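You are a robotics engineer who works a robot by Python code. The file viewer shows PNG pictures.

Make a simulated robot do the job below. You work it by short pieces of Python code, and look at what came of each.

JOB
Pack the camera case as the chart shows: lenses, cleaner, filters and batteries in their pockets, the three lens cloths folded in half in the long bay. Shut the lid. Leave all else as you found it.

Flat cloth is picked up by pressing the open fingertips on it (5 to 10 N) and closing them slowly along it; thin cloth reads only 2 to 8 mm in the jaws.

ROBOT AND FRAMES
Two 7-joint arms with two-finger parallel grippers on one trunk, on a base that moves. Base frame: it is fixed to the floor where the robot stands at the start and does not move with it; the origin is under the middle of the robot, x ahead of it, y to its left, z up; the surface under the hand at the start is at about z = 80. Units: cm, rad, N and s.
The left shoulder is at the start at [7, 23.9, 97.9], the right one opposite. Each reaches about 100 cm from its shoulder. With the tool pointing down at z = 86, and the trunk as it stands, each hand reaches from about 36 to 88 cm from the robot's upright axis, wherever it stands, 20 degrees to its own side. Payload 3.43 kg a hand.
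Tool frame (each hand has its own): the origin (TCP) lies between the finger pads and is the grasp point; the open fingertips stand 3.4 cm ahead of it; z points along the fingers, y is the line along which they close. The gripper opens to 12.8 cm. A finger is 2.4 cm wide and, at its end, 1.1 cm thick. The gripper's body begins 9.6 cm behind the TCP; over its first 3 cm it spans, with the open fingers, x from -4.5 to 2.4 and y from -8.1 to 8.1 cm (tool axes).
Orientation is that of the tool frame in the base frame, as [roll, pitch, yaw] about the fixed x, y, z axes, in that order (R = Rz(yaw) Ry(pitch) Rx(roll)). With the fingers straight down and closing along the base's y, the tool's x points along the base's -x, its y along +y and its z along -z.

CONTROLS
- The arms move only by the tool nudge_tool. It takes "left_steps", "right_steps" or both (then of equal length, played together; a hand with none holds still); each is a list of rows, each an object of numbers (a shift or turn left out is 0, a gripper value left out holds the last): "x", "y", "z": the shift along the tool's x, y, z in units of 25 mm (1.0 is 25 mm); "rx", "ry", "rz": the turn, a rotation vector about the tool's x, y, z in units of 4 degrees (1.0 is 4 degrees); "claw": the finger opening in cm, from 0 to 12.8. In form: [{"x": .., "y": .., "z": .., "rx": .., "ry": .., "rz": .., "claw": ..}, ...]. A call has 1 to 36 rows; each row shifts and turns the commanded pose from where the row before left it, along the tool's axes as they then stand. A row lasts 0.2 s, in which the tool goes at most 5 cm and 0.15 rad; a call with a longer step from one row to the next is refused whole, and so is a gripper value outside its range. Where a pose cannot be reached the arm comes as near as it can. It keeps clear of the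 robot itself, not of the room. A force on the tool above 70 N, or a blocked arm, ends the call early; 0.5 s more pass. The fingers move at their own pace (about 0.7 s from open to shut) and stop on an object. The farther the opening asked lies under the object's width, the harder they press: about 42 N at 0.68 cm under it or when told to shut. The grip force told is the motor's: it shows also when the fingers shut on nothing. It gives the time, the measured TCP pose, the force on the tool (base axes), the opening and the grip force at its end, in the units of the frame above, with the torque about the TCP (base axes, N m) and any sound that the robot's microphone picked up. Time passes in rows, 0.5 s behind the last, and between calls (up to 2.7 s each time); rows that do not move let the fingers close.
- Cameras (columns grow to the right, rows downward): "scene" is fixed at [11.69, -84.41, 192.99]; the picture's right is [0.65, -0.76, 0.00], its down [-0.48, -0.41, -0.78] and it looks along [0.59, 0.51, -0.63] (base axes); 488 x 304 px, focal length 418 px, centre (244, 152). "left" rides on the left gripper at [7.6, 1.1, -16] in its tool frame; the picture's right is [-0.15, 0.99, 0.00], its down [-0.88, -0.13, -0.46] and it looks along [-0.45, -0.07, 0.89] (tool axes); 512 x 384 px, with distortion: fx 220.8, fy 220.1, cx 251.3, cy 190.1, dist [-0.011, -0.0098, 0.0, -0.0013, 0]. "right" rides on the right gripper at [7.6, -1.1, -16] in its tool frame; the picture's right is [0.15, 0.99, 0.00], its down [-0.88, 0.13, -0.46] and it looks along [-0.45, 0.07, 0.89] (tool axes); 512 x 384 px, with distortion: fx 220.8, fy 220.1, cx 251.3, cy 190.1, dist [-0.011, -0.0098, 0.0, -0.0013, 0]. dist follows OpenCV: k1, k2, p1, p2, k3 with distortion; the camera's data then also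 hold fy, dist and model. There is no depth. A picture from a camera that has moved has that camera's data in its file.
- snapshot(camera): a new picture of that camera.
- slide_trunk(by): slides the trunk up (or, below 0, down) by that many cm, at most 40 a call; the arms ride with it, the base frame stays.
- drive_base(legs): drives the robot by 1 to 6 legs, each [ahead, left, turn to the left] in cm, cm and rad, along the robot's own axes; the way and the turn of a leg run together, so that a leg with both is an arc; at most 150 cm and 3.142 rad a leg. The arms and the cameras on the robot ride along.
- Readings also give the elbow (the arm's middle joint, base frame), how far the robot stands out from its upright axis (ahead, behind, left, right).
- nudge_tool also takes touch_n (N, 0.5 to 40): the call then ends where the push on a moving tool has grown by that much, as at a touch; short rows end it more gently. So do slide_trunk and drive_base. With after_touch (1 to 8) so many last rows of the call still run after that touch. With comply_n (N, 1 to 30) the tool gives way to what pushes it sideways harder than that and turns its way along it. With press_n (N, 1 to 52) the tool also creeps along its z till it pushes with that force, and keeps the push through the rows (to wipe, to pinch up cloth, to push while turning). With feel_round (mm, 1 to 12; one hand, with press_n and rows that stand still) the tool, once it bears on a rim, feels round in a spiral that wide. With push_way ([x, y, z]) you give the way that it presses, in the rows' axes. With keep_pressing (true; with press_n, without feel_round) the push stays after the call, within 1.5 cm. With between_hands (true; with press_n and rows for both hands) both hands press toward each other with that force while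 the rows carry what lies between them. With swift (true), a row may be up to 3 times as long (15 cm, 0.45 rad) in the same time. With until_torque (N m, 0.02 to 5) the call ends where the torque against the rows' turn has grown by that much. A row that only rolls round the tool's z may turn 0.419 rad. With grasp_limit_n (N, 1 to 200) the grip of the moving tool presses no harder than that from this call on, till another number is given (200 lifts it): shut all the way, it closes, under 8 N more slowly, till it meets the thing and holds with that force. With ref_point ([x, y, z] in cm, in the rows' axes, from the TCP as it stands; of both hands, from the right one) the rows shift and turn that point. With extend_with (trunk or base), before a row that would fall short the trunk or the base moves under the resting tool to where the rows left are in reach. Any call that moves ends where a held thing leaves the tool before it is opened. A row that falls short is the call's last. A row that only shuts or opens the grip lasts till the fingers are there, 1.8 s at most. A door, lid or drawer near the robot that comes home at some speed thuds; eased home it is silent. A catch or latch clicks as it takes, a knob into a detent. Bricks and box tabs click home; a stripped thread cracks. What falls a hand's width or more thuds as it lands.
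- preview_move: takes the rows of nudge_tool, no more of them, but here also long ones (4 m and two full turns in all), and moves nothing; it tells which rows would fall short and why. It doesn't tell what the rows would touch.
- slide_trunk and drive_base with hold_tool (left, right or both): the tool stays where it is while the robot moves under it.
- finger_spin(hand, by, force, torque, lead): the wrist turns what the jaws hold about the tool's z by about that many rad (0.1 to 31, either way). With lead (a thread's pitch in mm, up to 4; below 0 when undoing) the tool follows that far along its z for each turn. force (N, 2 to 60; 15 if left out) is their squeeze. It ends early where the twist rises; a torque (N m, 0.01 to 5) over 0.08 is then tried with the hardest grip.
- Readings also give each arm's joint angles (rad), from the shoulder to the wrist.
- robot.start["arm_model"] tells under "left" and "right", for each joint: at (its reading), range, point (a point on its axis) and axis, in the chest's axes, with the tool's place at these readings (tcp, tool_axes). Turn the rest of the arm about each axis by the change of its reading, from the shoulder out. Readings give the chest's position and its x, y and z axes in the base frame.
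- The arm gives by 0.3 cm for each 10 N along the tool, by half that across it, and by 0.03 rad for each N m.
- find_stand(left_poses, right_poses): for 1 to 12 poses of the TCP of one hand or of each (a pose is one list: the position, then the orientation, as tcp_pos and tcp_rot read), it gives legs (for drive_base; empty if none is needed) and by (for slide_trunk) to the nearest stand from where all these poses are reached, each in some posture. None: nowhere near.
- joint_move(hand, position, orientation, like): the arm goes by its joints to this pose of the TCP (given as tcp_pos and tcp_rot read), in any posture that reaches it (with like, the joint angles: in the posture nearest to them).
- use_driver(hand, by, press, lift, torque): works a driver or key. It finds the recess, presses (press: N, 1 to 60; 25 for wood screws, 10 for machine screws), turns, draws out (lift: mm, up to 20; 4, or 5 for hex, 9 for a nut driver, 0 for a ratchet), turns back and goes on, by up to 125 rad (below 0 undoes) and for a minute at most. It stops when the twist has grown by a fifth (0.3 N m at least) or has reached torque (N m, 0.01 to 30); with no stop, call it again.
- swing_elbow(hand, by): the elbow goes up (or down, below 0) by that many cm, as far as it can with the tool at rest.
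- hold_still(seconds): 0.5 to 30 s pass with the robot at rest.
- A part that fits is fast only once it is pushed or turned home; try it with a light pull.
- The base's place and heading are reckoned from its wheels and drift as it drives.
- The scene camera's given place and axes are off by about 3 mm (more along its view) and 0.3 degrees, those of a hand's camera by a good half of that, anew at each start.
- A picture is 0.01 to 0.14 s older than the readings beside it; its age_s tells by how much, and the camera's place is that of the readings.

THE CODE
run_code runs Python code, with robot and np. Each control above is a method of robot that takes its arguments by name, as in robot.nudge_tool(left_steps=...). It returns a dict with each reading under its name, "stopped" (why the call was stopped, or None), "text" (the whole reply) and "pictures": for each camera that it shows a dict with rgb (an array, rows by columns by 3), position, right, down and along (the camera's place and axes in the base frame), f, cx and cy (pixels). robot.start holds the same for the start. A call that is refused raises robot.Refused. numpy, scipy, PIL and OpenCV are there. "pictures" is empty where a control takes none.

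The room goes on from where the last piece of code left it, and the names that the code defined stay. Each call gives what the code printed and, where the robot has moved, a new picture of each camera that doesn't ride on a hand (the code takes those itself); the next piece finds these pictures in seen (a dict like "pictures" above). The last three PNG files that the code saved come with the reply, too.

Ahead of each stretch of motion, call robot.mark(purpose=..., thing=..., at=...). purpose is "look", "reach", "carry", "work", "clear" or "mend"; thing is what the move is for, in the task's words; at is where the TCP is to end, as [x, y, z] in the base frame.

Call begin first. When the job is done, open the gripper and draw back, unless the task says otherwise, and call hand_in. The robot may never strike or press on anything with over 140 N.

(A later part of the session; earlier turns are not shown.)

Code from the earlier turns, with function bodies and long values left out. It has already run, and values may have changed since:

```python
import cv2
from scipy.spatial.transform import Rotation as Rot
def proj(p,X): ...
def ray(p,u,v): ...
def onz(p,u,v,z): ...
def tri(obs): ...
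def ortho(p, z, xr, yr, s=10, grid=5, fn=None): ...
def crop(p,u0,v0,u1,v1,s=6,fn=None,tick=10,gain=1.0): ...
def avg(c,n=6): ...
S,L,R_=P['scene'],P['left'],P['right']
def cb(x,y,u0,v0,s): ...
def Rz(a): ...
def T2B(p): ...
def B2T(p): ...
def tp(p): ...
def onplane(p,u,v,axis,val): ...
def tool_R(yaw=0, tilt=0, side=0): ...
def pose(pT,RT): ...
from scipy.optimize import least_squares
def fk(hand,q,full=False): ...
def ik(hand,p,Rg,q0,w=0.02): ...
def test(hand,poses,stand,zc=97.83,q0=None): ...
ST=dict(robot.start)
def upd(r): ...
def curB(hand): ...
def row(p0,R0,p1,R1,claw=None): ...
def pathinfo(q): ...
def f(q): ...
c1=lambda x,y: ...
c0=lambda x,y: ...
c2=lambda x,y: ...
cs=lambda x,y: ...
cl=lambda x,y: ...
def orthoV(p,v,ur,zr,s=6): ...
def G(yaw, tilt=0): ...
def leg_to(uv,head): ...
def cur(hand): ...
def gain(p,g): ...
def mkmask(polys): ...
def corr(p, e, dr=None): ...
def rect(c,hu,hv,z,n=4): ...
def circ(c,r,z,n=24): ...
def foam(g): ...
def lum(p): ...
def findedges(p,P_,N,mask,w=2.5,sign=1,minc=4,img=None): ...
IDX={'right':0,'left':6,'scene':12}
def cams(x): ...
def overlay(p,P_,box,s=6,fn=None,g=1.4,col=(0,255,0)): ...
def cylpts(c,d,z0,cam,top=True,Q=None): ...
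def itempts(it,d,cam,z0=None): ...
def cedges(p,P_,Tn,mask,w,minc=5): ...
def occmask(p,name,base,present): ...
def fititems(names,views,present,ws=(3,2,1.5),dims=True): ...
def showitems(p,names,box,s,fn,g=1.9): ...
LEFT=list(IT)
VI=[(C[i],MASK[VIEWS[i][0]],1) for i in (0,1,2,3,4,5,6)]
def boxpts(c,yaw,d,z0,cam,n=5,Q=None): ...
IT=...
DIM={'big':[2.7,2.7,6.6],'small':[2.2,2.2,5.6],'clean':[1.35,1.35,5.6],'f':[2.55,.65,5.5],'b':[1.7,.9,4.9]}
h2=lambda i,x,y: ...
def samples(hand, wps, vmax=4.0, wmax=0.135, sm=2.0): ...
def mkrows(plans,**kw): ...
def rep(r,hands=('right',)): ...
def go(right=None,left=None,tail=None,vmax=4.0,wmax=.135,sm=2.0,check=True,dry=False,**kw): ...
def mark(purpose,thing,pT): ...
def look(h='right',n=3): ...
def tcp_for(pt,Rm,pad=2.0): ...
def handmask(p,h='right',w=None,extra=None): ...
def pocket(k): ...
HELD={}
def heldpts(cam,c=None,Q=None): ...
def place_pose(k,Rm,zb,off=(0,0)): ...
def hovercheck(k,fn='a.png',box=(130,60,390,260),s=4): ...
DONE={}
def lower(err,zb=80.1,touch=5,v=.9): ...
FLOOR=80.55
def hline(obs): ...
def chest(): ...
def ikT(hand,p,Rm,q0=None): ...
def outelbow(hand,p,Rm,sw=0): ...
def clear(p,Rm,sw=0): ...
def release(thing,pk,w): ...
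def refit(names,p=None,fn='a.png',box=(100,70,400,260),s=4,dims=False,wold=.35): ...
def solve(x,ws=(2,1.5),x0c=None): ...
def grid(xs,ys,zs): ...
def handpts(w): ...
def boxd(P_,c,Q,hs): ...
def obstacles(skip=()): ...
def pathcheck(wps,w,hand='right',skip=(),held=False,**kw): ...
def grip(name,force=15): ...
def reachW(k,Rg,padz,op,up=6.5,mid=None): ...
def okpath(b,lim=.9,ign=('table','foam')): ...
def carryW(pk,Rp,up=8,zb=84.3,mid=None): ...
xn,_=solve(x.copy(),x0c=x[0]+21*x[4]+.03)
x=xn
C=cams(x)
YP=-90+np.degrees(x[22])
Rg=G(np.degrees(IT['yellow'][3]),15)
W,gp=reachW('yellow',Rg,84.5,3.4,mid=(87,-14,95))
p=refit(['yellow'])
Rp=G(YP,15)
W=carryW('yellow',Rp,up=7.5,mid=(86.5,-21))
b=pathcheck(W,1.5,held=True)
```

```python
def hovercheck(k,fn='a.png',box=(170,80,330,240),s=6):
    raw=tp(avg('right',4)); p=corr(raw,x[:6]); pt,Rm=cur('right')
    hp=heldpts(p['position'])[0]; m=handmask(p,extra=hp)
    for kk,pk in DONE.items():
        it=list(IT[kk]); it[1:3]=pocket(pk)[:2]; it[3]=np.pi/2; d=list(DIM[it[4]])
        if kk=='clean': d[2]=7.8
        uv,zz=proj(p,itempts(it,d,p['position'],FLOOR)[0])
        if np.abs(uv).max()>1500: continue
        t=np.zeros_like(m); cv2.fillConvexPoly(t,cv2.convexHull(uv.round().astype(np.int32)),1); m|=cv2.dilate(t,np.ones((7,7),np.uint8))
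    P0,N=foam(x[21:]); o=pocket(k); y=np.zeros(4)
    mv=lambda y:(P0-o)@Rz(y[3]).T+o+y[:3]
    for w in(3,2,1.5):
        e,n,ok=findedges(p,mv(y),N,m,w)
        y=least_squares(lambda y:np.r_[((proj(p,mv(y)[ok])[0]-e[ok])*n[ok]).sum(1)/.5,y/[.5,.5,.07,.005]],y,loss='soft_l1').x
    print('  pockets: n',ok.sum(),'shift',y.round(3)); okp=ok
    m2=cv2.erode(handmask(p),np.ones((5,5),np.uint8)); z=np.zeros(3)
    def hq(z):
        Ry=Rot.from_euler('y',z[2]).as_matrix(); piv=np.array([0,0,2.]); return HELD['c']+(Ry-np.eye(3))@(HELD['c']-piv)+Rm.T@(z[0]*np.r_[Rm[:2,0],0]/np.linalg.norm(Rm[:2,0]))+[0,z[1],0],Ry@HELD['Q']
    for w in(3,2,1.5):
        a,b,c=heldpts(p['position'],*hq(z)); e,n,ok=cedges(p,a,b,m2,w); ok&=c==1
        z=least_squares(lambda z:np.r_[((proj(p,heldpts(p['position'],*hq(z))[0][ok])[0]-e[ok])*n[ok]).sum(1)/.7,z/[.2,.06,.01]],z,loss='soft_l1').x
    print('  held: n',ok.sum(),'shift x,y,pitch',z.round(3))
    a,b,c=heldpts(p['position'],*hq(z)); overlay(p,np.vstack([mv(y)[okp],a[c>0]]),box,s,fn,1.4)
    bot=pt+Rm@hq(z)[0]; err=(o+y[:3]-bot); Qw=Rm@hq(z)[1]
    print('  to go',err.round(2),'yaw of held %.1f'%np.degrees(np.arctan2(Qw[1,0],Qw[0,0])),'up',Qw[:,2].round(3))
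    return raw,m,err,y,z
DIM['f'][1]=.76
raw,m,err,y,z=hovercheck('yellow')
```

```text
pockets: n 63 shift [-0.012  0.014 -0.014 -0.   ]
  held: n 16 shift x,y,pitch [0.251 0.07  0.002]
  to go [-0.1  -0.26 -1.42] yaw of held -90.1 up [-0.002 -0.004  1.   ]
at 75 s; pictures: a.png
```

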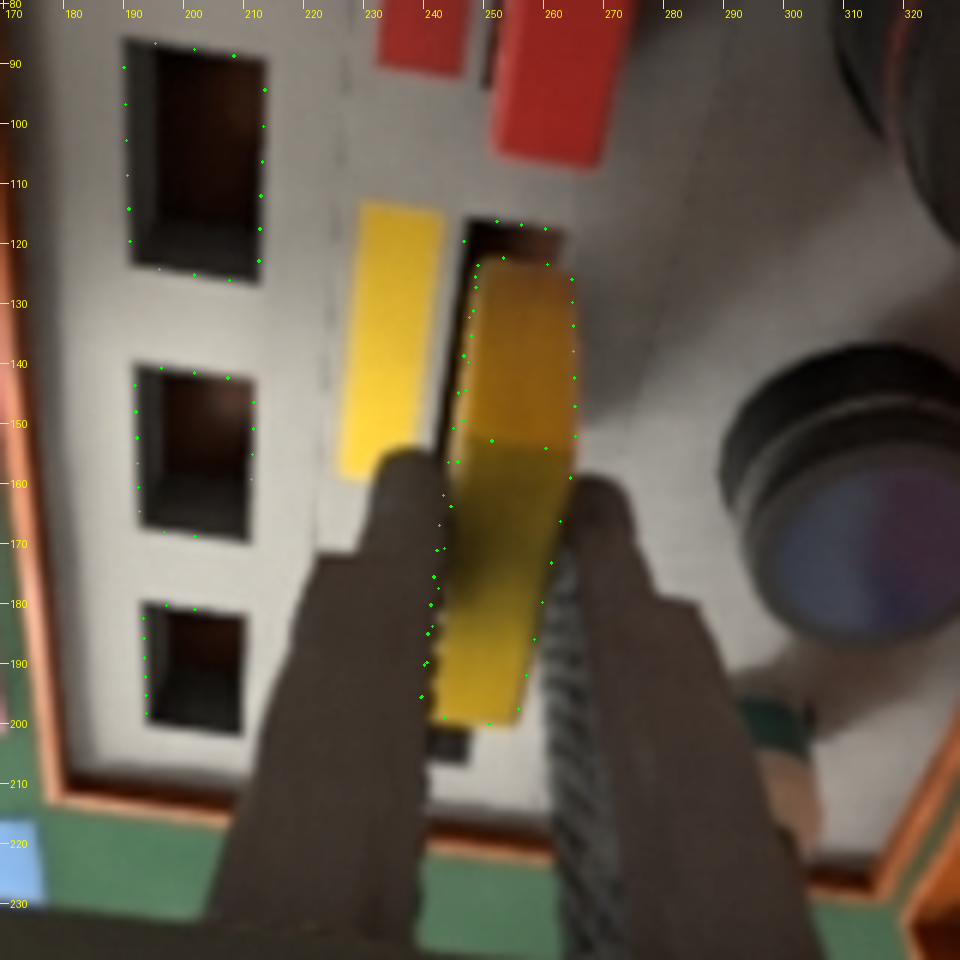

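```python
pt,Rm=cur('right')
print('cam in tool now',(Rm.T@(raw['position']-pt)).round(3),(Rm.T@raw['along']).round(4),(Rm.T@raw['right']).round(4))
for hnd,pp,p0,r0 in (('right',R_,robot.start['right_tcp_pos'],robot.start['right_tcp_rot']),('left',L,robot.start['left_tcp_pos'],robot.start['left_tcp_rot'])):
    Q=Rot.from_euler('xyz',r0).as_matrix(); print(hnd,(Q.T@(pp['position']-p0)).round(3),(Q.T@pp['along']).round(4),(Q.T@pp['right']).round(4))
print(HELD)
```

```text
cam in tool now [  7.745  -0.981 -16.073] [-0.4517  0.0663  0.8896] [ 0.1447  0.9894 -0.0003]
right [  7.412  -1.001 -16.027] [-0.452   0.0655  0.8895] [0.1452 0.9895 0.0009]
left [  7.5     1.217 -15.93 ] [-0.4506 -0.0667  0.8902] [-0.1477  0.989  -0.0006]
{'name': 'yellow', 'c': array([1.1433823 , 0.        , 6.44375656]), 'Q': array([[-0.96587455,  0.00000037, -0.25901032],
       [ 0.00000039,  1.        , -0.00000001],
       [ 0.25901032, -0.00000011, -0.96587455]])}
at 75 s; pictures: none, as the robot has not moved
```

```python
r=lower([-.11,-.25],touch=4)
MOUNT={'right':(np.array([7.58,-1.07,-16.02]),np.array([.1455,.9894,0]),np.array([-.4515,.0664,.8898])),'left':(np.array([7.58,1.12,-16.0]),np.array([-.1465,.9892,0]),np.array([-.4513,-.0668,.8899]))}
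avg0=avg
def shot(h,n=3):
    q=tp(avg0(h,n)); pt,Rm=cur(h); o,rt,al=MOUNT[h]
    print('  (told cam - mount',(Rm.T@(q['position']-pt)-o).round(2),')')
    q['position']=pt+Rm@o; q['right']=Rm@rt; q['along']=Rm@al; q['down']=np.cross(q['along'],q['right']); return q
def look(h='right',n=3): return corr(shot(h,n),x[IDX[h]:IDX[h]+6])
p=look(); overlay(p,np.vstack([foam(x[21:])[0],heldpts(p['position'])[0]]),(170,80,330,240),6,'a.png',1.3)
```

```text
t 77.4 stopped: stopped in row 6 (right hand): the force on the tool changed by as much as was asked; the commanded pose now lies on the row's line, as far along as the tool got []
  right [86.4  -5.98 87.1 ] w 1.56 g 8.7 F [ 0.2 -0.7  0.6] elbow [ 66. -28. 112.] q [ 1.95  0.25 -1.86  1.37 -1.31  1.69 -0.52]
  bottom at [86.41 -6.54 80.58]
  (told cam - mount [ 0.17  0.06 -0.04] )
at 77 s; pictures: scene, a.png
```

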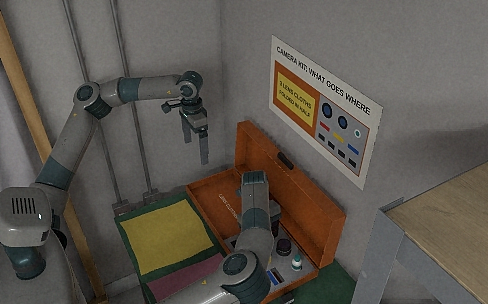

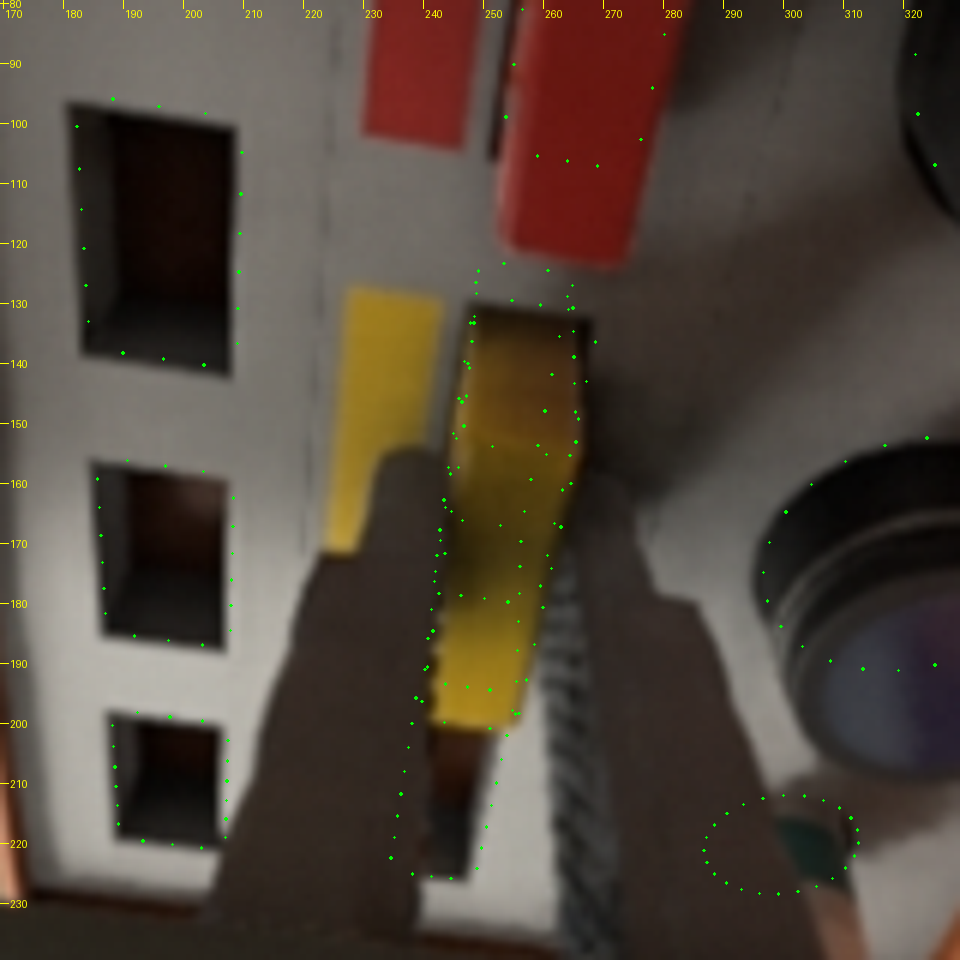

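```python
import inspect
_tp,_avg=tp,avg
def hovercheck(k,fn='a.png',box=(170,80,330,240),s=6):
    raw=shot('right',4); p=corr(raw,x[:6]); pt,Rm=cur('right')
    hp=heldpts(p['position'])[0]; m=handmask(p,extra=hp)
    for kk,pk in DONE.items():
        it=list(IT[kk]); it[1:3]=pocket(pk)[:2]; it[3]=np.pi/2; d=list(DIM[it[4]])
        if kk=='clean': d[2]=7.8
        uv,zz=proj(p,itempts(it,d,p['position'],FLOOR)[0])
        if np.abs(uv).max()>1500: continue
        t=np.zeros_like(m); cv2.fillConvexPoly(t,cv2.convexHull(uv.round().astype(np.int32)),1); m|=cv2.dilate(t,np.ones((5,5),np.uint8))
    P0,N=foam(x[21:]); o=pocket(k); y=np.zeros(4)
    mv=lambda y:(P0-o)@Rz(y[3]).T+o+y[:3]
    for w in(4,3,2,1.5):
        e,n,ok=findedges(p,mv(y),N,m,w)
        y=least_squares(lambda y:np.r_[((proj(p,mv(y)[ok])[0]-e[ok])*n[ok]).sum(1)/.5,y/[.5,.5,.07,.005]],y,loss='soft_l1').x
    print('  pockets: n',ok.sum(),'shift',y.round(3)); okp=ok
    m2=cv2.erode(handmask(p),np.ones((5,5),np.uint8)); z=np.zeros(3)
    def hq(z):
        Ry=Rot.from_euler('y',z[2]).as_matrix(); piv=np.array([0,0,2.]); return HELD['c']+(Ry-np.eye(3))@(HELD['c']-piv)+Rm.T@(z[0]*np.r_[Rm[:2,0],0]/np.linalg.norm(Rm[:2,0]))+[0,z[1],0],Ry@HELD['Q']
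    for w in(3,2,1.5):
        a,b,c=heldpts(p['position'],*hq(z)); e,n,ok=cedges(p,a,b,m2,w); ok&=c==1
        z=least_squares(lambda z:np.r_[((proj(p,heldpts(p['position'],*hq(z))[0][ok])[0]-e[ok])*n[ok]).sum(1)/.7,z/[.2,.08,.01]],z,loss='soft_l1').x
    print('  held: n',ok.sum(),'shift x,y,pitch',z.round(3))
    a,b,c=heldpts(p['position'],*hq(z)); overlay(p,np.vstack([mv(y)[okp],a[c>0]]),box,s,fn,1.4)
    bot=pt+Rm@hq(z)[0]; err=(o+y[:3]-bot); Qw=Rm@hq(z)[1]
    print('  to go',err.round(2),'yaw of held %.1f'%np.degrees(np.arctan2(Qw[1,0],Qw[0,0])),'up',Qw[:,2].round(3))
    return raw,m,err,y,z
DONE['yellow']='yellow'
for yaw,tilt in[(25.8,30),(25.8,38),(25.8,45),(20,35),(16,35)]:
    Rg=G(yaw,tilt); W,gp=reachW('blue',Rg,84.4,3.6,mid=(89,-22,95)); print(yaw,tilt,clear(gp,Rg),ikT('right',gp,Rg)[0].round(2),round(ikT('right',gp,Rg)[1],2))
    go(right=W,dry=True); pathcheck(W,2.4,skip=('blue','yellow'))
```

```text
25.8 30 arm 1.2 shelf 6.6 wall 3.1 reach 67.8 [ 1.78  0.86 -1.7   1.35 -1.57  1.08 -2.98] 4.14
24 rows: right hand would fall short: row 18, 19, 20 (row 18: joint 7 at its end (1 is at the shoulder); short by 0.4 cm and 0.017 rad; another posture of the arm reaches the last pose; with extend_with the robot looks for a place from which the rows are in reach)
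  nearest: [('foam', (0.7, np.float64(0.0))), ('small', (1.5, np.float64(0.02))), ('wall', (2.1, np.float64(1.0))), ('D', (2.5, np.float64(1.0))), ('table', (2.6, np.float64(1.0))), ('clean', (3.2, np.float64(0.32))), ('big', (3.5, np.float64(0.02)))]
25.8 38 arm 0.6 shelf 5.3 wall 4.6 reach 65.5 [ 1.79  0.92 -1.76  1.42 -1.57  0.9  -2.98] 3.26
25 rows: right hand would fall short: row 19, 20, 21 (row 19: joint 7 at its end (1 is at the shoulder); short by 0.4 cm and 0.017 rad; another posture of the arm reaches the last pose; with extend_with the robot looks for a place from which the rows are in reach)
  nearest: [('foam', (0.7, np.float64(0.0))), ('small', (1.5, np.float64(0.02))), ('wall', (2.0, np.float64(0.98))), ('D', (2.3, np.float64(1.0))), ('table', (2.6, np.float64(1.0))), ('clean', (3.2, np.float64(0.34))), ('big', (3.5, np.float64(0.02)))]
25.8 45 arm 0.2 shelf 4.3 wall 5.9 reach 63.7 [ 1.81  0.97 -1.83  1.47 -1.57  0.73 -2.98] 2.57
25 rows: right hand would fall short: row 20, 21 (row 20: joint 7 at its end (1 is at the shoulder); short by 1.6 cm and 0.07 rad; another posture of the arm reaches the last pose; with extend_with the robot looks for a place from which the rows are in reach)
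  nearest: [('foam', (0.7, np.float64(0.0))), ('small', (1.5, np.float64(0.02))), ('wall', (2.0, np.float64(1.0))), ('D', (2.1, np.float64(0.97))), ('table', (2.6, np.float64(1.0))), ('clean', (3.2, np.float64(0.34))), ('B', (3.4, np.float64(1.0)))]
20 35 arm 1.0 shelf 7.5 wall 4.9 reach 65.4 [ 1.75  0.88 -1.67  1.34 -1.57  1.02 -2.98] 1.18
24 rows: right hand would fall short: row 20 (row 20: joint 7 at its end (1 is at the shoulder); short by 1.1 cm and 0.017 rad; another posture of the arm reaches the last pose; with extend_with the robot looks for a place from which the rows are in reach)
  nearest: [('foam', (0.7, np.float64(0.0))), ('small', (1.5, np.float64(0.02))), ('wall', (2.2, np.float64(1.0))), ('D', (2.4, np.float64(0.98))), ('table', (2.6, np.float64(1.0))), ('clean', (3.2, np.float64(0.34))), ('big', (3.5, np.float64(0.02)))]
16 35 arm 1.2 shelf 8.8 wall 5.5 reach 64.8 [ 1.79  0.87 -1.75  1.31 -1.54  1.   -2.95] 0.0
23 rows: every row is in reach
  nearest: [('foam', (0.7, np.float64(0.0))), ('small', (1.5, np.float64(0.02))), ('wall', (2.4, np.float64(1.0))), ('D', (2.5, np.float64(0.95))), ('table', (2.6, np.float64(1.0))), ('clean', (3.2, np.float64(0.36))), ('big', (3.5, np.float64(0.02)))]
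at 77 s; pictures: scene
```

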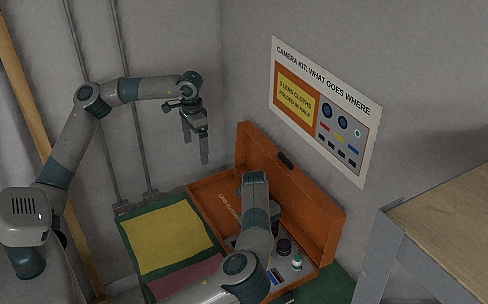

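```python
for yaw,tilt,y0 in[(25.8,28,14),(22,28,12),(19,28,12)]:
    Rg=G(yaw,tilt); W,gp=reachW('blue',Rg,84.4,4.0,mid=(89,-22,95)); W[2]=(gp+[-2.5,-1,6],G(y0,tilt))
    best=None
    for sw in(0,-.3,-.6,-.9):
        e,w,d=outelbow('right',gp,Rg,sw); fa=(w-e)/np.linalg.norm(w-e); a6=np.cross(fa,Rg[:,2]); a6/=np.linalg.norm(a6)
        print('   sw',sw,e.round(0),'q7~%.2f'%np.arctan2(a6@Rg[:,0],a6@Rg[:,1]),clear(gp,Rg,sw)[:9],end=';')
    print(); go(right=W,dry=True)
q=np.array(ST['right_joint angles']); P_,Q_,pts=fk('right',q,True); fa=pts[5]-pts[3]; a6=np.cross(fa,Q_[:,2]); print(q[6],np.arctan2(a6@Q_[:,0],a6@Q_[:,1]))
```

```text
sw 0 [ 59. -48. 103.] q7~-0.23 arm 1.5 s;   sw -0.3 [ 60. -47.  98.] q7~-0.22 arm 1.6 s;   sw -0.6 [ 61. -46.  93.] q7~-0.25 arm 2.8 s;   sw -0.9 [ 63. -42.  90.] q7~-0.32 arm 5.2 s;
23 rows: right hand would fall short: row 20, 21, 22, 23 (row 20: joint 7 at its end (1 is at the shoulder); short by 1.5 cm and 0.052 rad; another posture of the arm reaches the last pose; with extend_with the robot looks for a place from which the rows are in reach)
   sw 0 [ 59. -48. 103.] q7~-0.13 arm 1.6 s;   sw -0.3 [ 60. -48.  98.] q7~-0.13 arm 1.7 s;   sw -0.6 [ 61. -46.  93.] q7~-0.17 arm 2.9 s;   sw -0.9 [ 63. -42.  89.] q7~-0.24 arm 5.3 s;
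22 rows: right hand would fall short: row 19, 20, 21, 22 (row 19: joint 7 at its end (1 is at the shoulder); short by 0.3 cm and 0.017 rad; another posture of the arm reaches the last pose; with extend_with the robot looks for a place from which the rows are in reach)
   sw 0 [ 59. -48. 103.] q7~-0.05 arm 1.7 s;   sw -0.3 [ 60. -48.  98.] q7~-0.06 arm 1.8 s;   sw -0.6 [ 61. -46.  93.] q7~-0.10 arm 3.0 s;   sw -0.9 [ 63. -42.  89.] q7~-0.18 arm 5.4 s;
22 rows: right hand would fall short: row 20, 21 (row 20: joint 7 at its end (1 is at the shoulder); short by 0.7 cm and 0.017 rad; another posture of the arm reaches the last pose; with extend_with the robot looks for a place from which the rows are in reach)
-0.524 2.5233285906217726
at 77 s; pictures: scene
```

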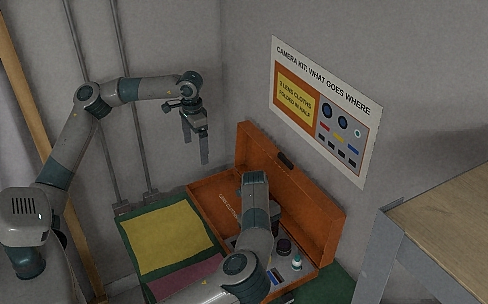

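```python
release('yellow filter','yellow',2.4)
Rg=G(16,35); W,gp=reachW('blue',Rg,84.4,4.2,mid=(89,-22,95))
b=pathcheck(W,2.4,skip=('blue','yellow')); assert okpath(b)
mark('reach','blue filter',gp); r=go(right=W); print(gp); p=refit(['blue'],wold=.2)
```

```text
t 77.7 stopped: None []
  right [86.44 -5.97 87.11] w 2.45 g 0.0 F [ 0.1 -0.5  0.7] elbow [ 66. -28. 112.] q [ 1.95  0.25 -1.86  1.36 -1.31  1.69 -0.52]
  nearest: [('foam', (0.7, np.float64(0.0))), ('small', (1.4, np.float64(0.0))), ('D', (2.2, np.float64(0.97))), ('wall', (2.3, np.float64(0.98))), ('table', (2.6, np.float64(1.0))), ('clean', (3.1, np.float64(0.36))), ('big', (3.4, np.float64(0.0)))]
t 83.8 stopped: None []
  right [101.21 -35.28  86.08] w 4.26 g 0.1 F [-0.4 -0.3  1.4] elbow [ 56. -51. 104.] q [ 1.8   0.87 -1.74  1.34 -1.56  1.01 -2.93]
[101.29129557 -35.28543242  86.03830409]
  (told cam - mount [-0.2   0.06  0.08] )
blue [102.34 -35.03] yaw 26.2 119
at 84 s; pictures: scene, a.png
```

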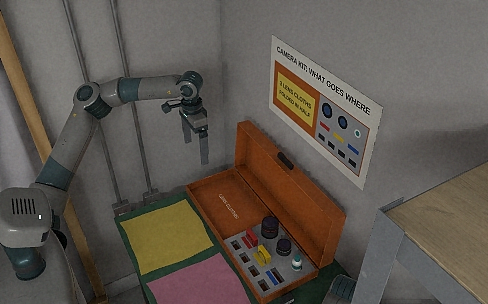

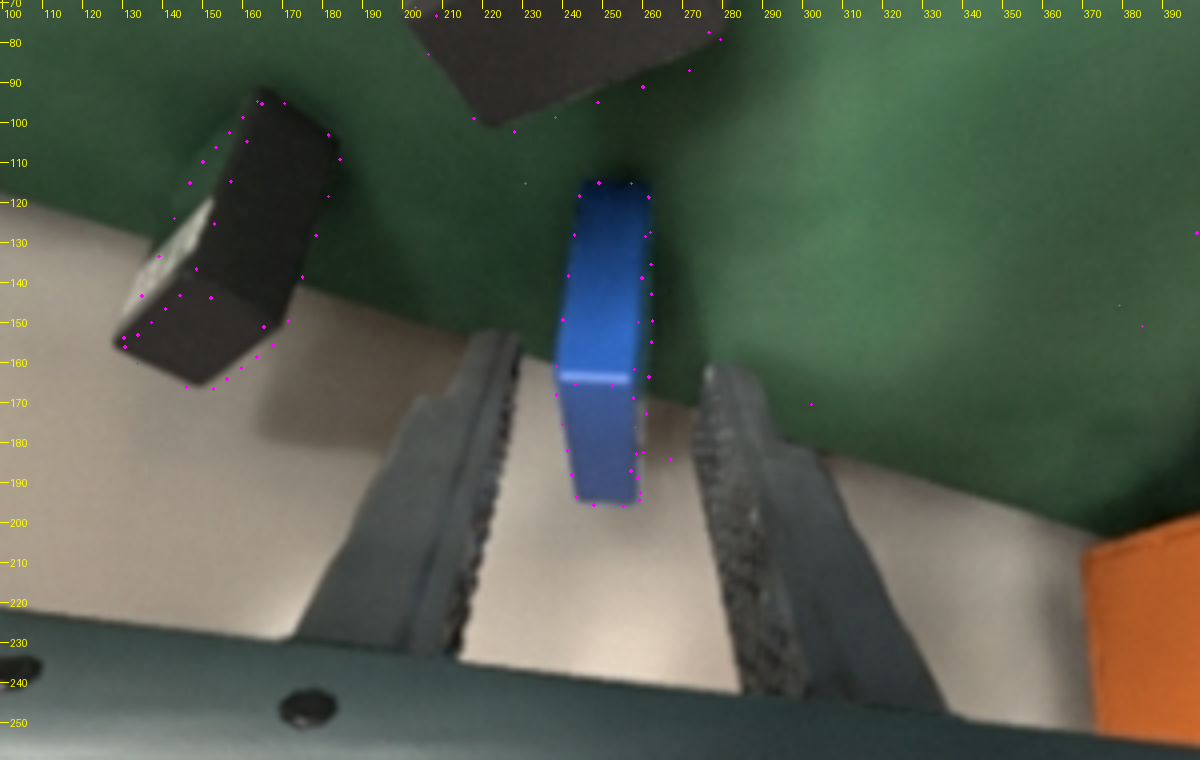

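```python
grip('blue',12)
p=look(); a,b_,c=heldpts(p['position']); overlay(p,a[c>0],(170,80,330,240),5,'b.png',1.4)
assert ST['right_width']<1.7
Rp=G(YP,35); pt,Rm=cur('right'); top=place_pose('blue',Rp,88.4); hv=place_pose('blue',Rp,84.3)
W=[(pt+[-1.5,0,7.5],Rm,None,2.5),([90,-31,94.5],G(-20,35)),([86.5,-20,94.6],G(-65,35)),(top,Rp),(hv,Rp,None,1.6)]
b=pathcheck(W,1.5,held=True); assert okpath(b,.8)
mark('carry','blue filter',place_pose('blue',Rp,FLOOR)); r=go(right=W)
raw,m,err,y,z=hovercheck('blue')
```

```text
t 86.4 stopped: None []
  right [101.22 -35.28  86.08] w 1.54 g 10.2 F [-1.  -0.6  0.8] elbow [ 56. -51. 104.] q [ 1.8   0.87 -1.74  1.34 -1.56  1.01 -2.93]
  item in tool [ 2.56 -0.07  5.63] dy was -0.08
  squared by 10.3 deg
  (told cam - mount [-0.19  0.07  0.1 ] )
  nearest: [('held-table', (-0.0, np.float64(0.0))), ('held-foam', (1.4, np.float64(1.0))), ('held-rside', (1.9, np.float64(1.0))), ('held-wall', (2.3, np.float64(0.02))), ('table', (2.6, np.float64(0.0))), ('held-yellow', (2.6, np.float64(0.9))), ('clean', (2.7, np.float64(1.0)))]
t 91.9 stopped: None []
  right [ 86.5  -12.99  90.45] w 1.54 g 10.1 F [-0.8 -0.8  0.2] elbow [ 65. -25. 116.] q [ 2.06  0.19 -2.08  1.35 -1.34  1.83 -0.6 ]
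  (told cam - mount [ 0.1   0.07 -0.12] )
  pockets: n 51 shift [-0.138 -0.209 -0.142  0.003]
  held: n 14 shift x,y,pitch [ 0.058 -0.018  0.   ]
  to go [-0.1  -0.18 -1.64] yaw of held -90.2 up [-0. -0.  1.]
at 92 s; pictures: scene, b.png, a.png
```

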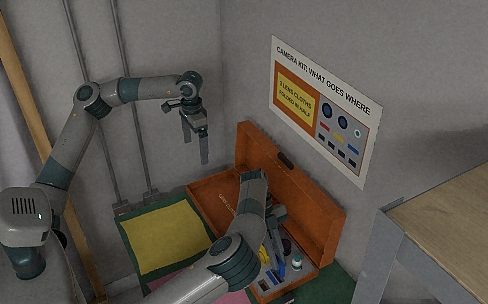

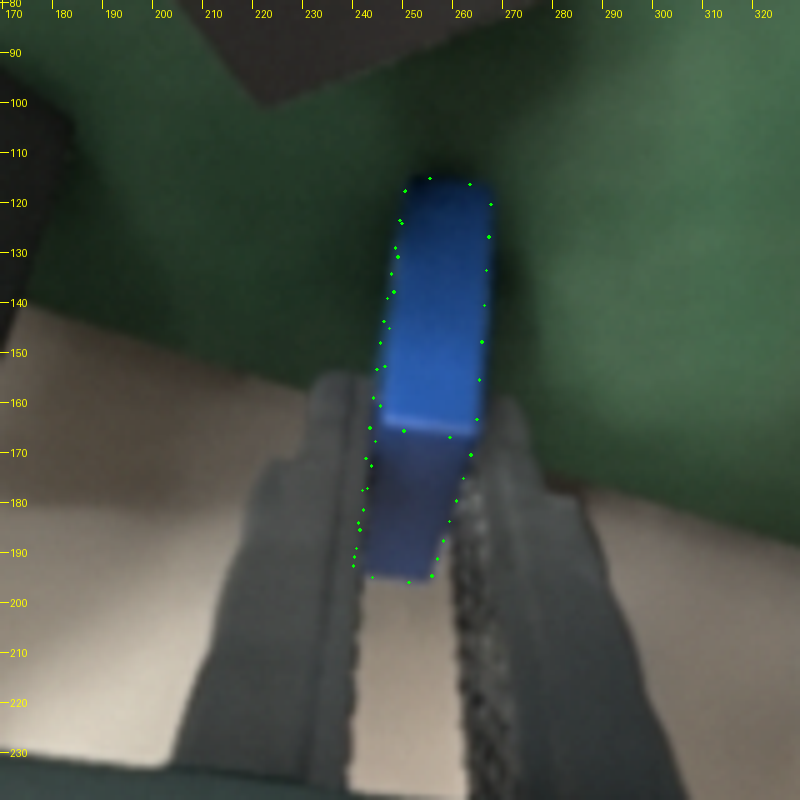

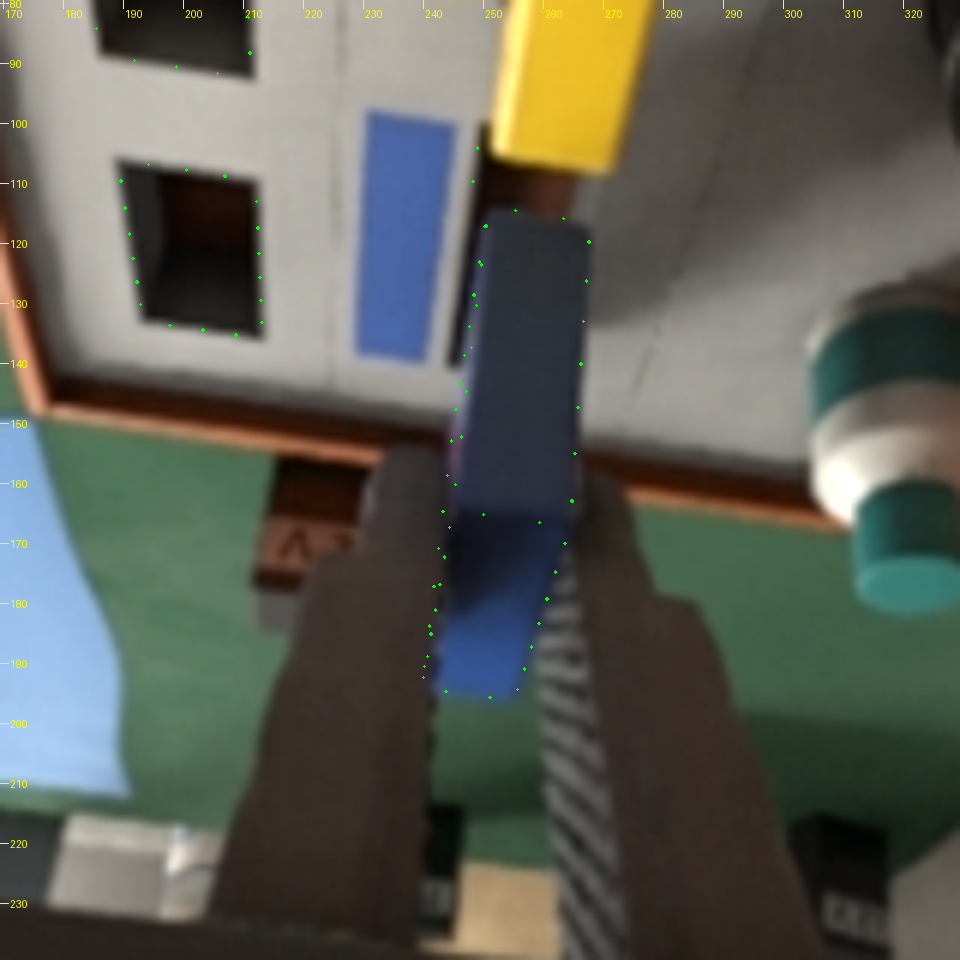

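```python
r=lower([-.09,-.13],touch=4)
p=look(); overlay(p,foam(x[21:])[0],(170,60,330,220),6,'a.png',1.3)
```

```text
t 94.5 stopped: stopped in row 6 (right hand): the force on the tool changed by as much as was asked; the commanded pose now lies on the row's line, as far along as the tool got []
  right [ 86.47 -13.09  86.65] w 1.54 g 10.0 F [-1.4 -0.3  0.6] elbow [ 66. -25. 114.] q [ 2.02  0.19 -2.09  1.38 -1.37  1.79 -0.56]
  bottom at [ 86.46 -14.24  80.57]
  (told cam - mount [ 0.12  0.09 -0.11] )
at 94 s; pictures: scene, a.png
```

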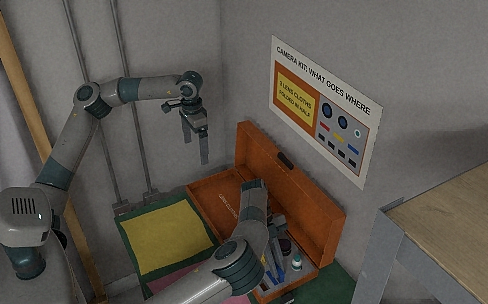

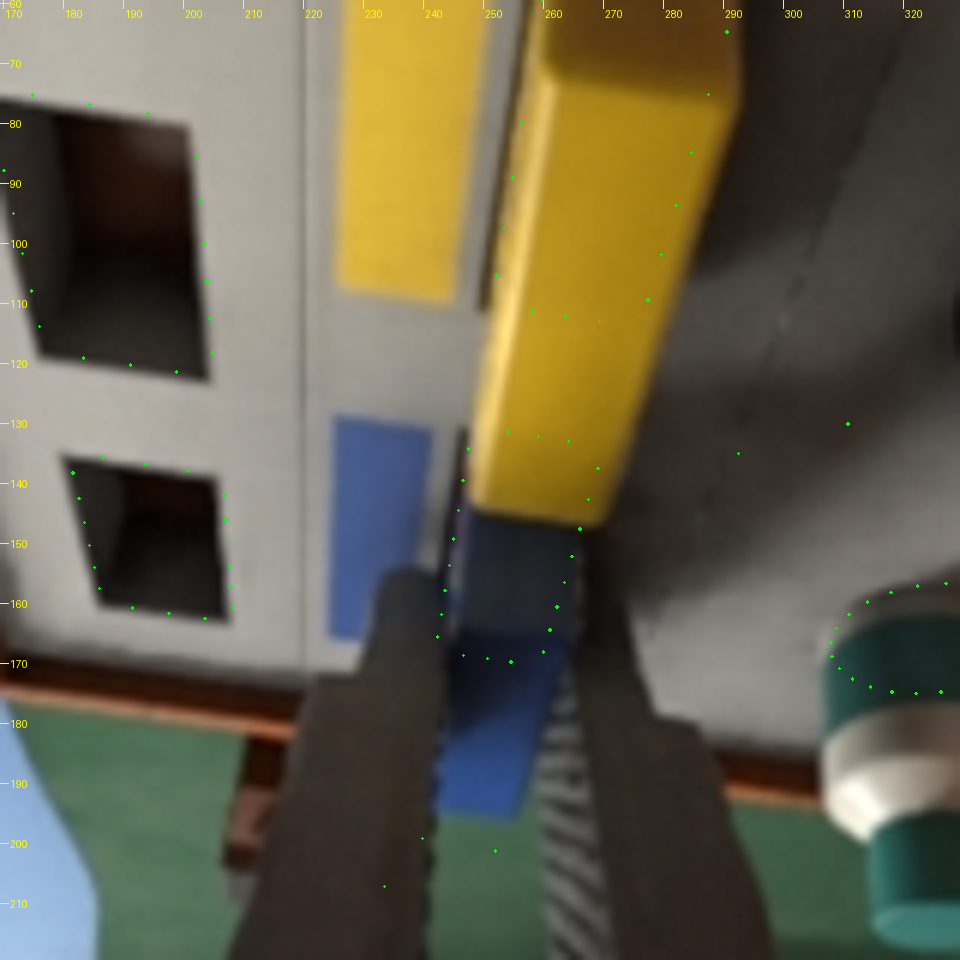

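```python
release('blue filter','blue',2.4)
Rg=G(np.degrees(IT['B'][3])-90,15); W,gp=reachW('B',Rg,84.6,5.4,mid=(86,-30,95))
b=pathcheck(W,2.4,skip=('blue','B')); print(clear(gp,Rg)); assert okpath(b)
mark('reach','battery',gp); r=go(right=W); print(gp); p=refit(['B'],wold=.2)
```

```text
t 94.9 stopped: None []
  right [ 86.41 -13.11  86.66] w 2.43 g 0.0 F [-1.1 -0.9  0.5] elbow [ 66. -25. 115.] q [ 2.02  0.19 -2.09  1.39 -1.36  1.79 -0.56]
  nearest: [('foam', (0.3, np.float64(0.0))), ('clean', (2.2, np.float64(0.22))), ('rside', (2.5, np.float64(0.0))), ('yellow', (2.7, np.float64(0.0))), ('table', (2.9, np.float64(1.0))), ('small', (2.9, np.float64(0.0))), ('C', (4.2, np.float64(1.0)))]
arm 1.5 shelf 4.4 wall 12.1 reach 63.1
t 99.7 stopped: None []
  right [ 86.89 -46.31  86.41] w 5.43 g 0.0 F [-0.8  0.   0.6] elbow [ 53. -52. 110.] q [ 2.06  0.9  -2.06  1.41 -1.52  1.57 -1.38]
[ 86.89538965 -46.25101074  86.53185165]
  (told cam - mount [ 0.11  0.13 -0.05] )
B [ 86.96 -46.88] yaw 15.2 116
at 100 s; pictures: scene, a.png
```

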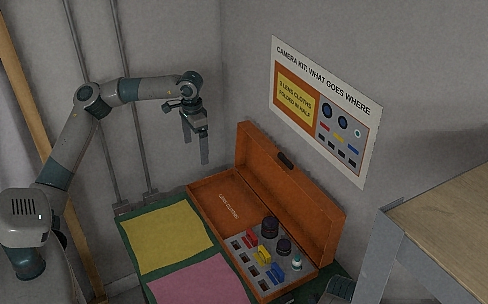

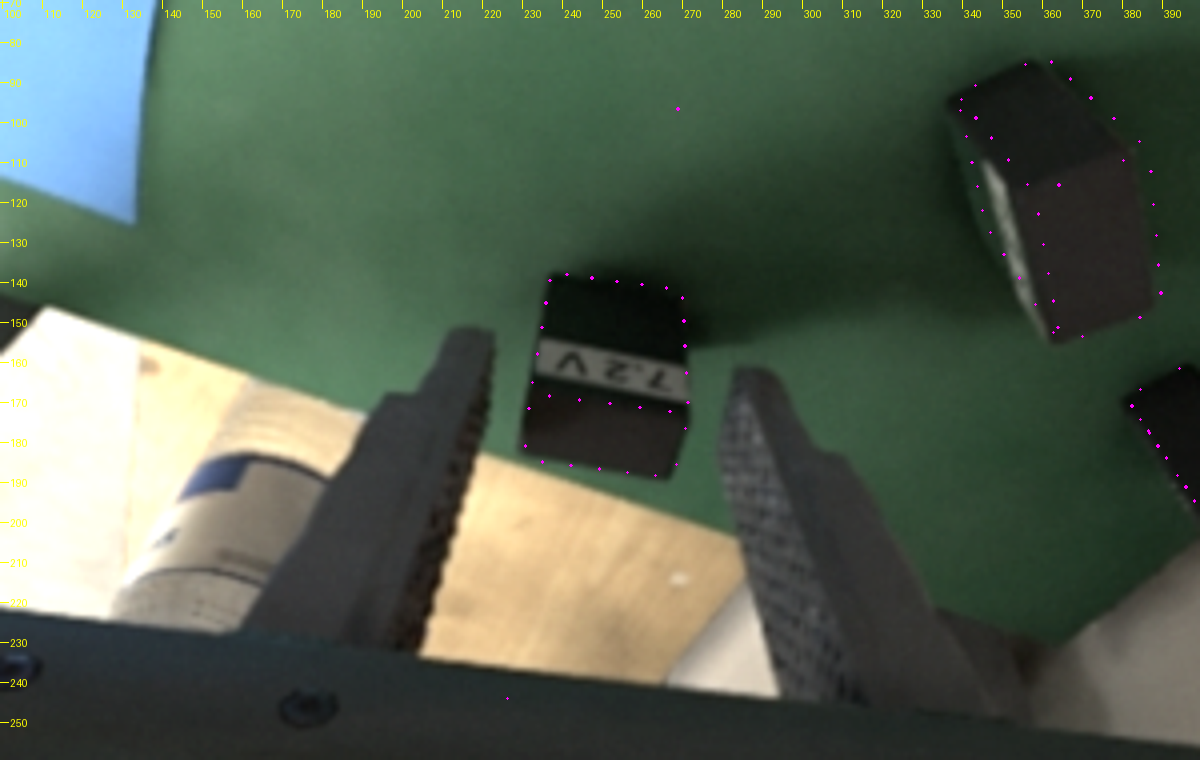

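```python
grip('B',14)
Rp=G(YP+90,15); W=carryW('p3',Rp,up=8,mid=(82,-30))
b=pathcheck(W,3.4,held=True); assert okpath(b,.8)
mark('carry','battery',place_pose('p3',Rp,FLOOR)); r=go(right=W)
raw,m,err,y,z=hovercheck('p3')
```

```text
t 101.5 stopped: None []
  right [ 86.84 -46.22  86.44] w 3.55 g 11.1 F [-1.2 -0.4  0.7] elbow [ 53. -52. 110.] q [ 2.06  0.9  -2.06  1.42 -1.52  1.57 -1.37]
  item in tool [ 1.04 -0.06  6.39] dy was -0.06
  squared by 1.0 deg
  nearest: [('held-table', (-0.0, np.float64(0.0))), ('held-foam', (1.4, np.float64(1.0))), ('held-front', (1.9, np.float64(1.0))), ('table', (2.8, np.float64(0.0))), ('front', (3.5, np.float64(1.0))), ('held-A', (3.5, np.float64(0.64))), ('yellow', (3.8, np.float64(0.98)))]
t 106.1 stopped: None []
  right [80.32 -9.11 90.89] w 3.55 g 11.4 F [-0.4  0.5  0.5] elbow [ 60. -40. 116.] q [ 2.08  0.56 -1.82  1.88 -1.4   1.4  -1.86]
  (told cam - mount [-0.15  0.13  0.02] )
  pockets: n 62 shift [-0.126 -0.111  0.003  0.   ]
  held: n 20 shift x,y,pitch [-0.034 -0.008 -0.001]
  to go [-0.08 -0.16 -1.57] yaw of held 89.9 up [ 0.005 -0.008  1.   ]
at 106 s; pictures: scene, a.png
```

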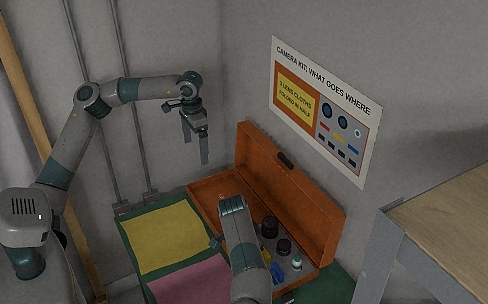

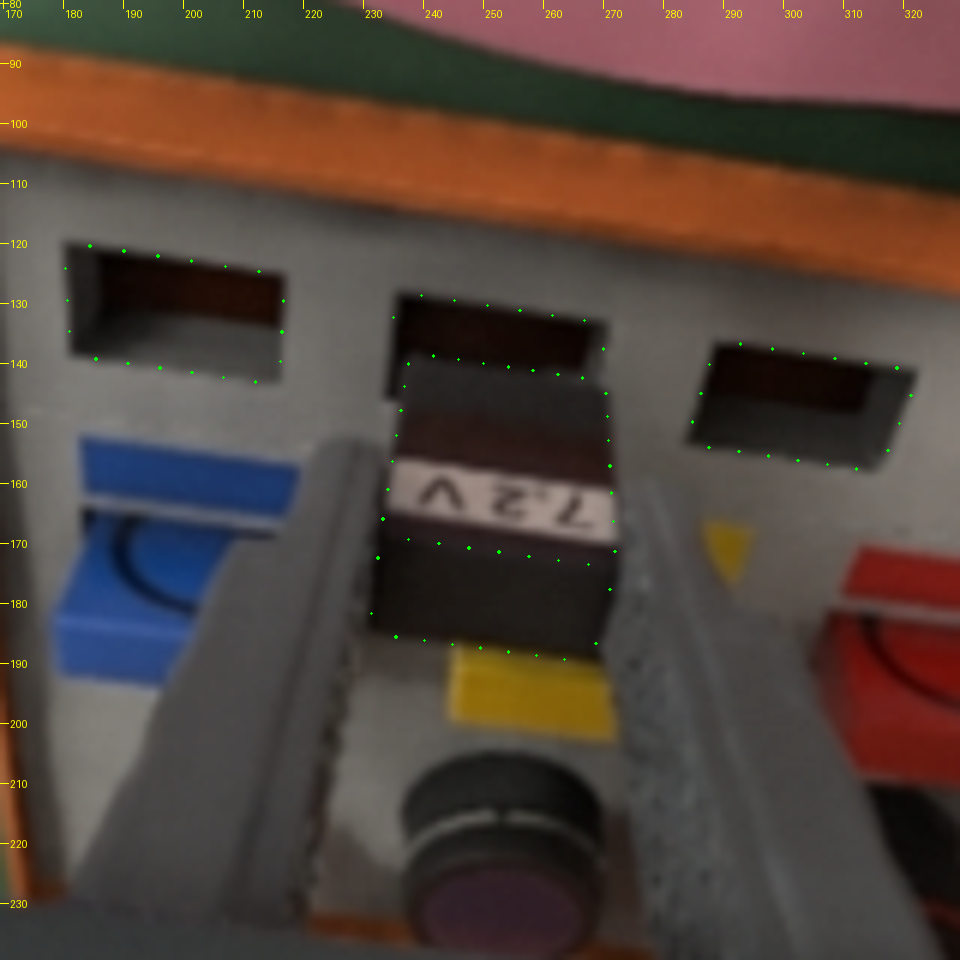

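```python
DIM['b'][0]=1.73
r=lower([-.07,-.17],touch=4)
p=look(); overlay(p,foam(x[21:])[0],(150,80,350,240),5,'a.png',1.3)
```

```text
t 108.7 stopped: stopped in row 7 (right hand): the force on the tool changed by as much as was asked; the commanded pose now lies on the row's line, as far along as the tool got []
  right [80.29 -9.32 87.05] w 3.55 g 11.7 F [-1.2 -0.1  0.9] elbow [ 61. -41. 114.] q [ 2.04  0.57 -1.86  1.92 -1.46  1.35 -1.83]
  bottom at [80.91 -9.28 80.61]
  (told cam - mount [-0.15  0.12  0.01] )
at 109 s; pictures: scene, a.png
```

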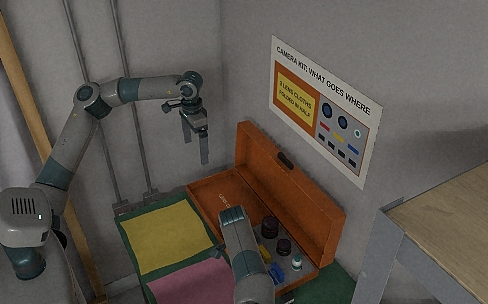

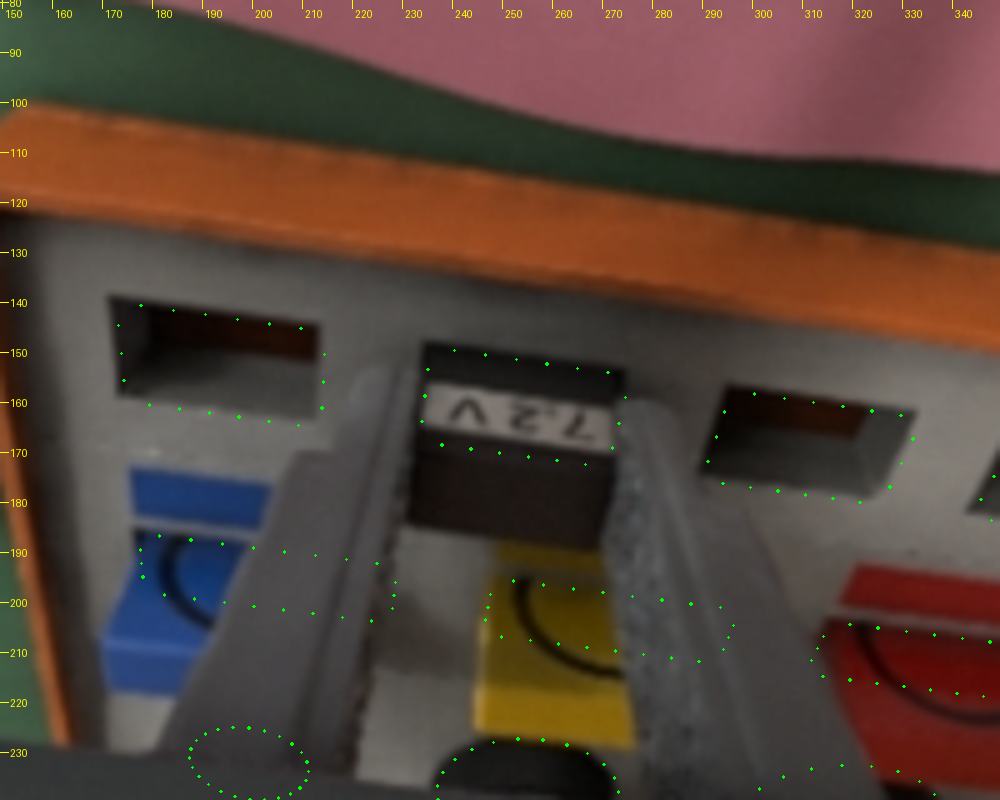

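```python
def place_pose(k,Rm,zb,off=(-.1,-.13)):
    o=pocket(k); o[2]=zb; o[:2]+=off; return o-Rm@HELD['c']
release('battery','p3',4.4)
Rg=G(np.degrees(IT['C'][3]),15); W,gp=reachW('C',Rg,84.65,3.8)
b=pathcheck(W,4.4,skip=('C','B')); print(clear(gp,Rg)); assert okpath(b)
mark('reach','battery',gp); r=go(right=W); print(gp); p=refit(['C'],wold=.15)
```

```text
t 109.3 stopped: None []
  right [80.24 -9.33 87.06] w 4.45 g 0.1 F [-0.8 -1.   0.8] elbow [ 61. -41. 114.] q [ 2.04  0.57 -1.86  1.92 -1.47  1.35 -1.82]
  nearest: [('foam', (0.6, np.float64(0.0))), ('front', (1.5, np.float64(0.02))), ('table', (3.0, np.float64(1.0))), ('yellow', (3.5, np.float64(0.0))), ('blue', (3.5, np.float64(0.03))), ('rside', (5.0, np.float64(0.02))), ('red', (5.7, np.float64(0.03)))]
arm 2.3 shelf 8.4 wall 7.3 reach 64.6
t 113.2 stopped: None []
  right [ 93.19 -38.94  86.51] w 3.86 g 0.1 F [-0.4 -1.1  1.3] elbow [ 57. -48. 110.] q [ 1.99  0.78 -1.98  1.34 -1.51  1.45 -1.91]
[ 93.18188242 -38.84482309  86.58185165]
  (told cam - mount [ 0.01  0.17 -0.02] )
C [ 93.41 -39.31] yaw -40.7 152
at 113 s; pictures: scene, a.png
```

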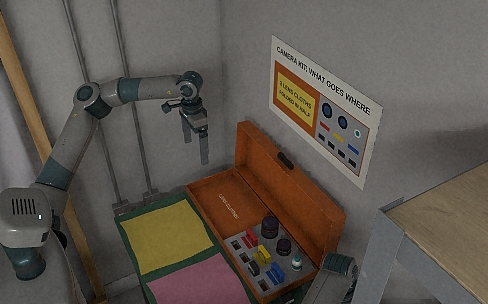

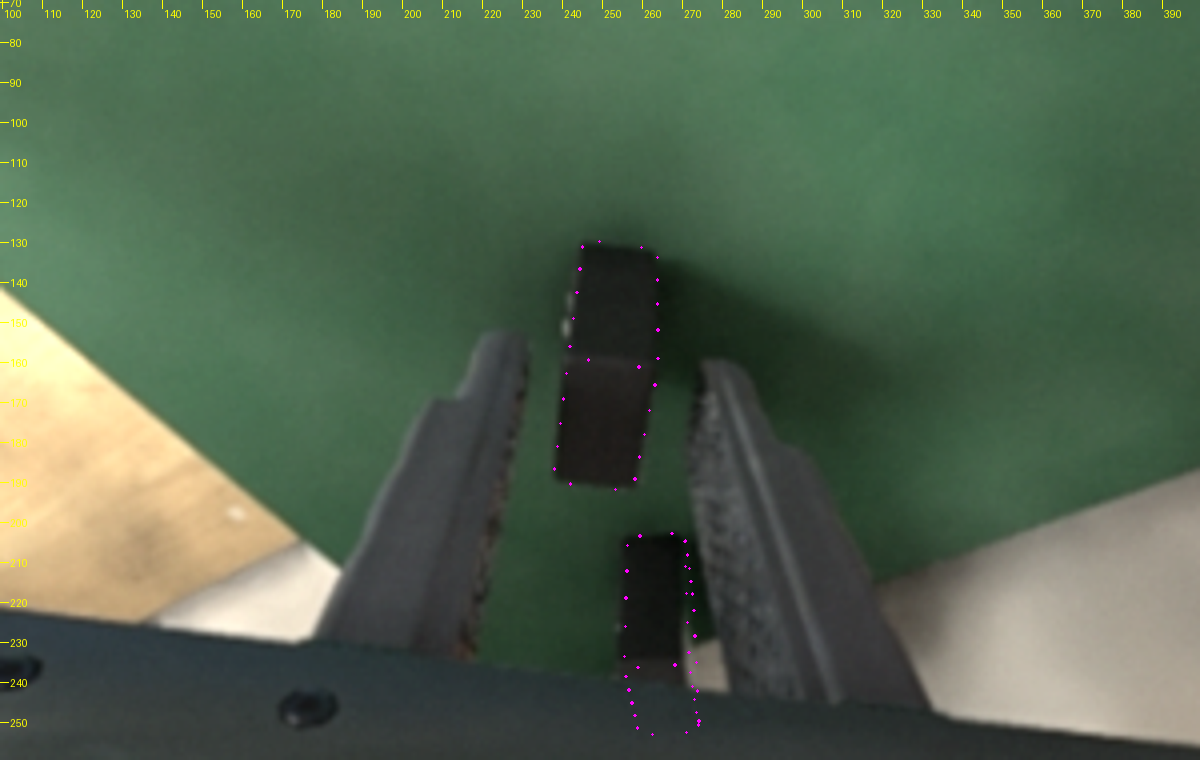

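```python
grip('C',14)
Rp=G(YP,15); W=carryW('p1',Rp,up=8,mid=(85,-20))
b=pathcheck(W,1.9,held=True); assert okpath(b,.8)
mark('carry','battery',place_pose('p1',Rp,FLOOR)); r=go(right=W)
raw,m,err,y,z=hovercheck('p1')
```

```text
t 115.1 stopped: None []
  right [ 93.16 -38.89  86.48] w 1.96 g 11.7 F [-0.3 -1.8  0.8] elbow [ 57. -48. 110.] q [ 1.99  0.78 -1.98  1.34 -1.52  1.45 -1.9 ]
  item in tool [ 1.24 -0.11  6.38] dy was -0.11
  squared by 1.0 deg
  nearest: [('held-table', (-0.0, np.float64(0.0))), ('held-foam', (1.4, np.float64(1.0))), ('held-front', (1.8, np.float64(0.97))), ('held-blue', (2.8, np.float64(0.58))), ('table', (2.9, np.float64(0.0))), ('held-B', (2.9, np.float64(0.64))), ('front', (3.1, np.float64(1.0)))]
t 119.7 stopped: None []
  right [81.01  2.89 91.1 ] w 1.96 g 11.5 F [-0.8 -0.8 -0.3] elbow [ 64. -21. 118.] q [ 2.1   0.09 -1.94  1.39 -1.1   1.63 -0.41]
  (told cam - mount [ 0.16  0.09 -0.06] )
  pockets: n 5 shift [-0.161 -0.133 -0.007  0.   ]
  held: n 10 shift x,y,pitch [-0.009  0.045 -0.004]
  to go [-0.12 -0.07 -1.75] yaw of held -90.1 up [-0.    -0.003  1.   ]
at 120 s; pictures: scene, a.png
```

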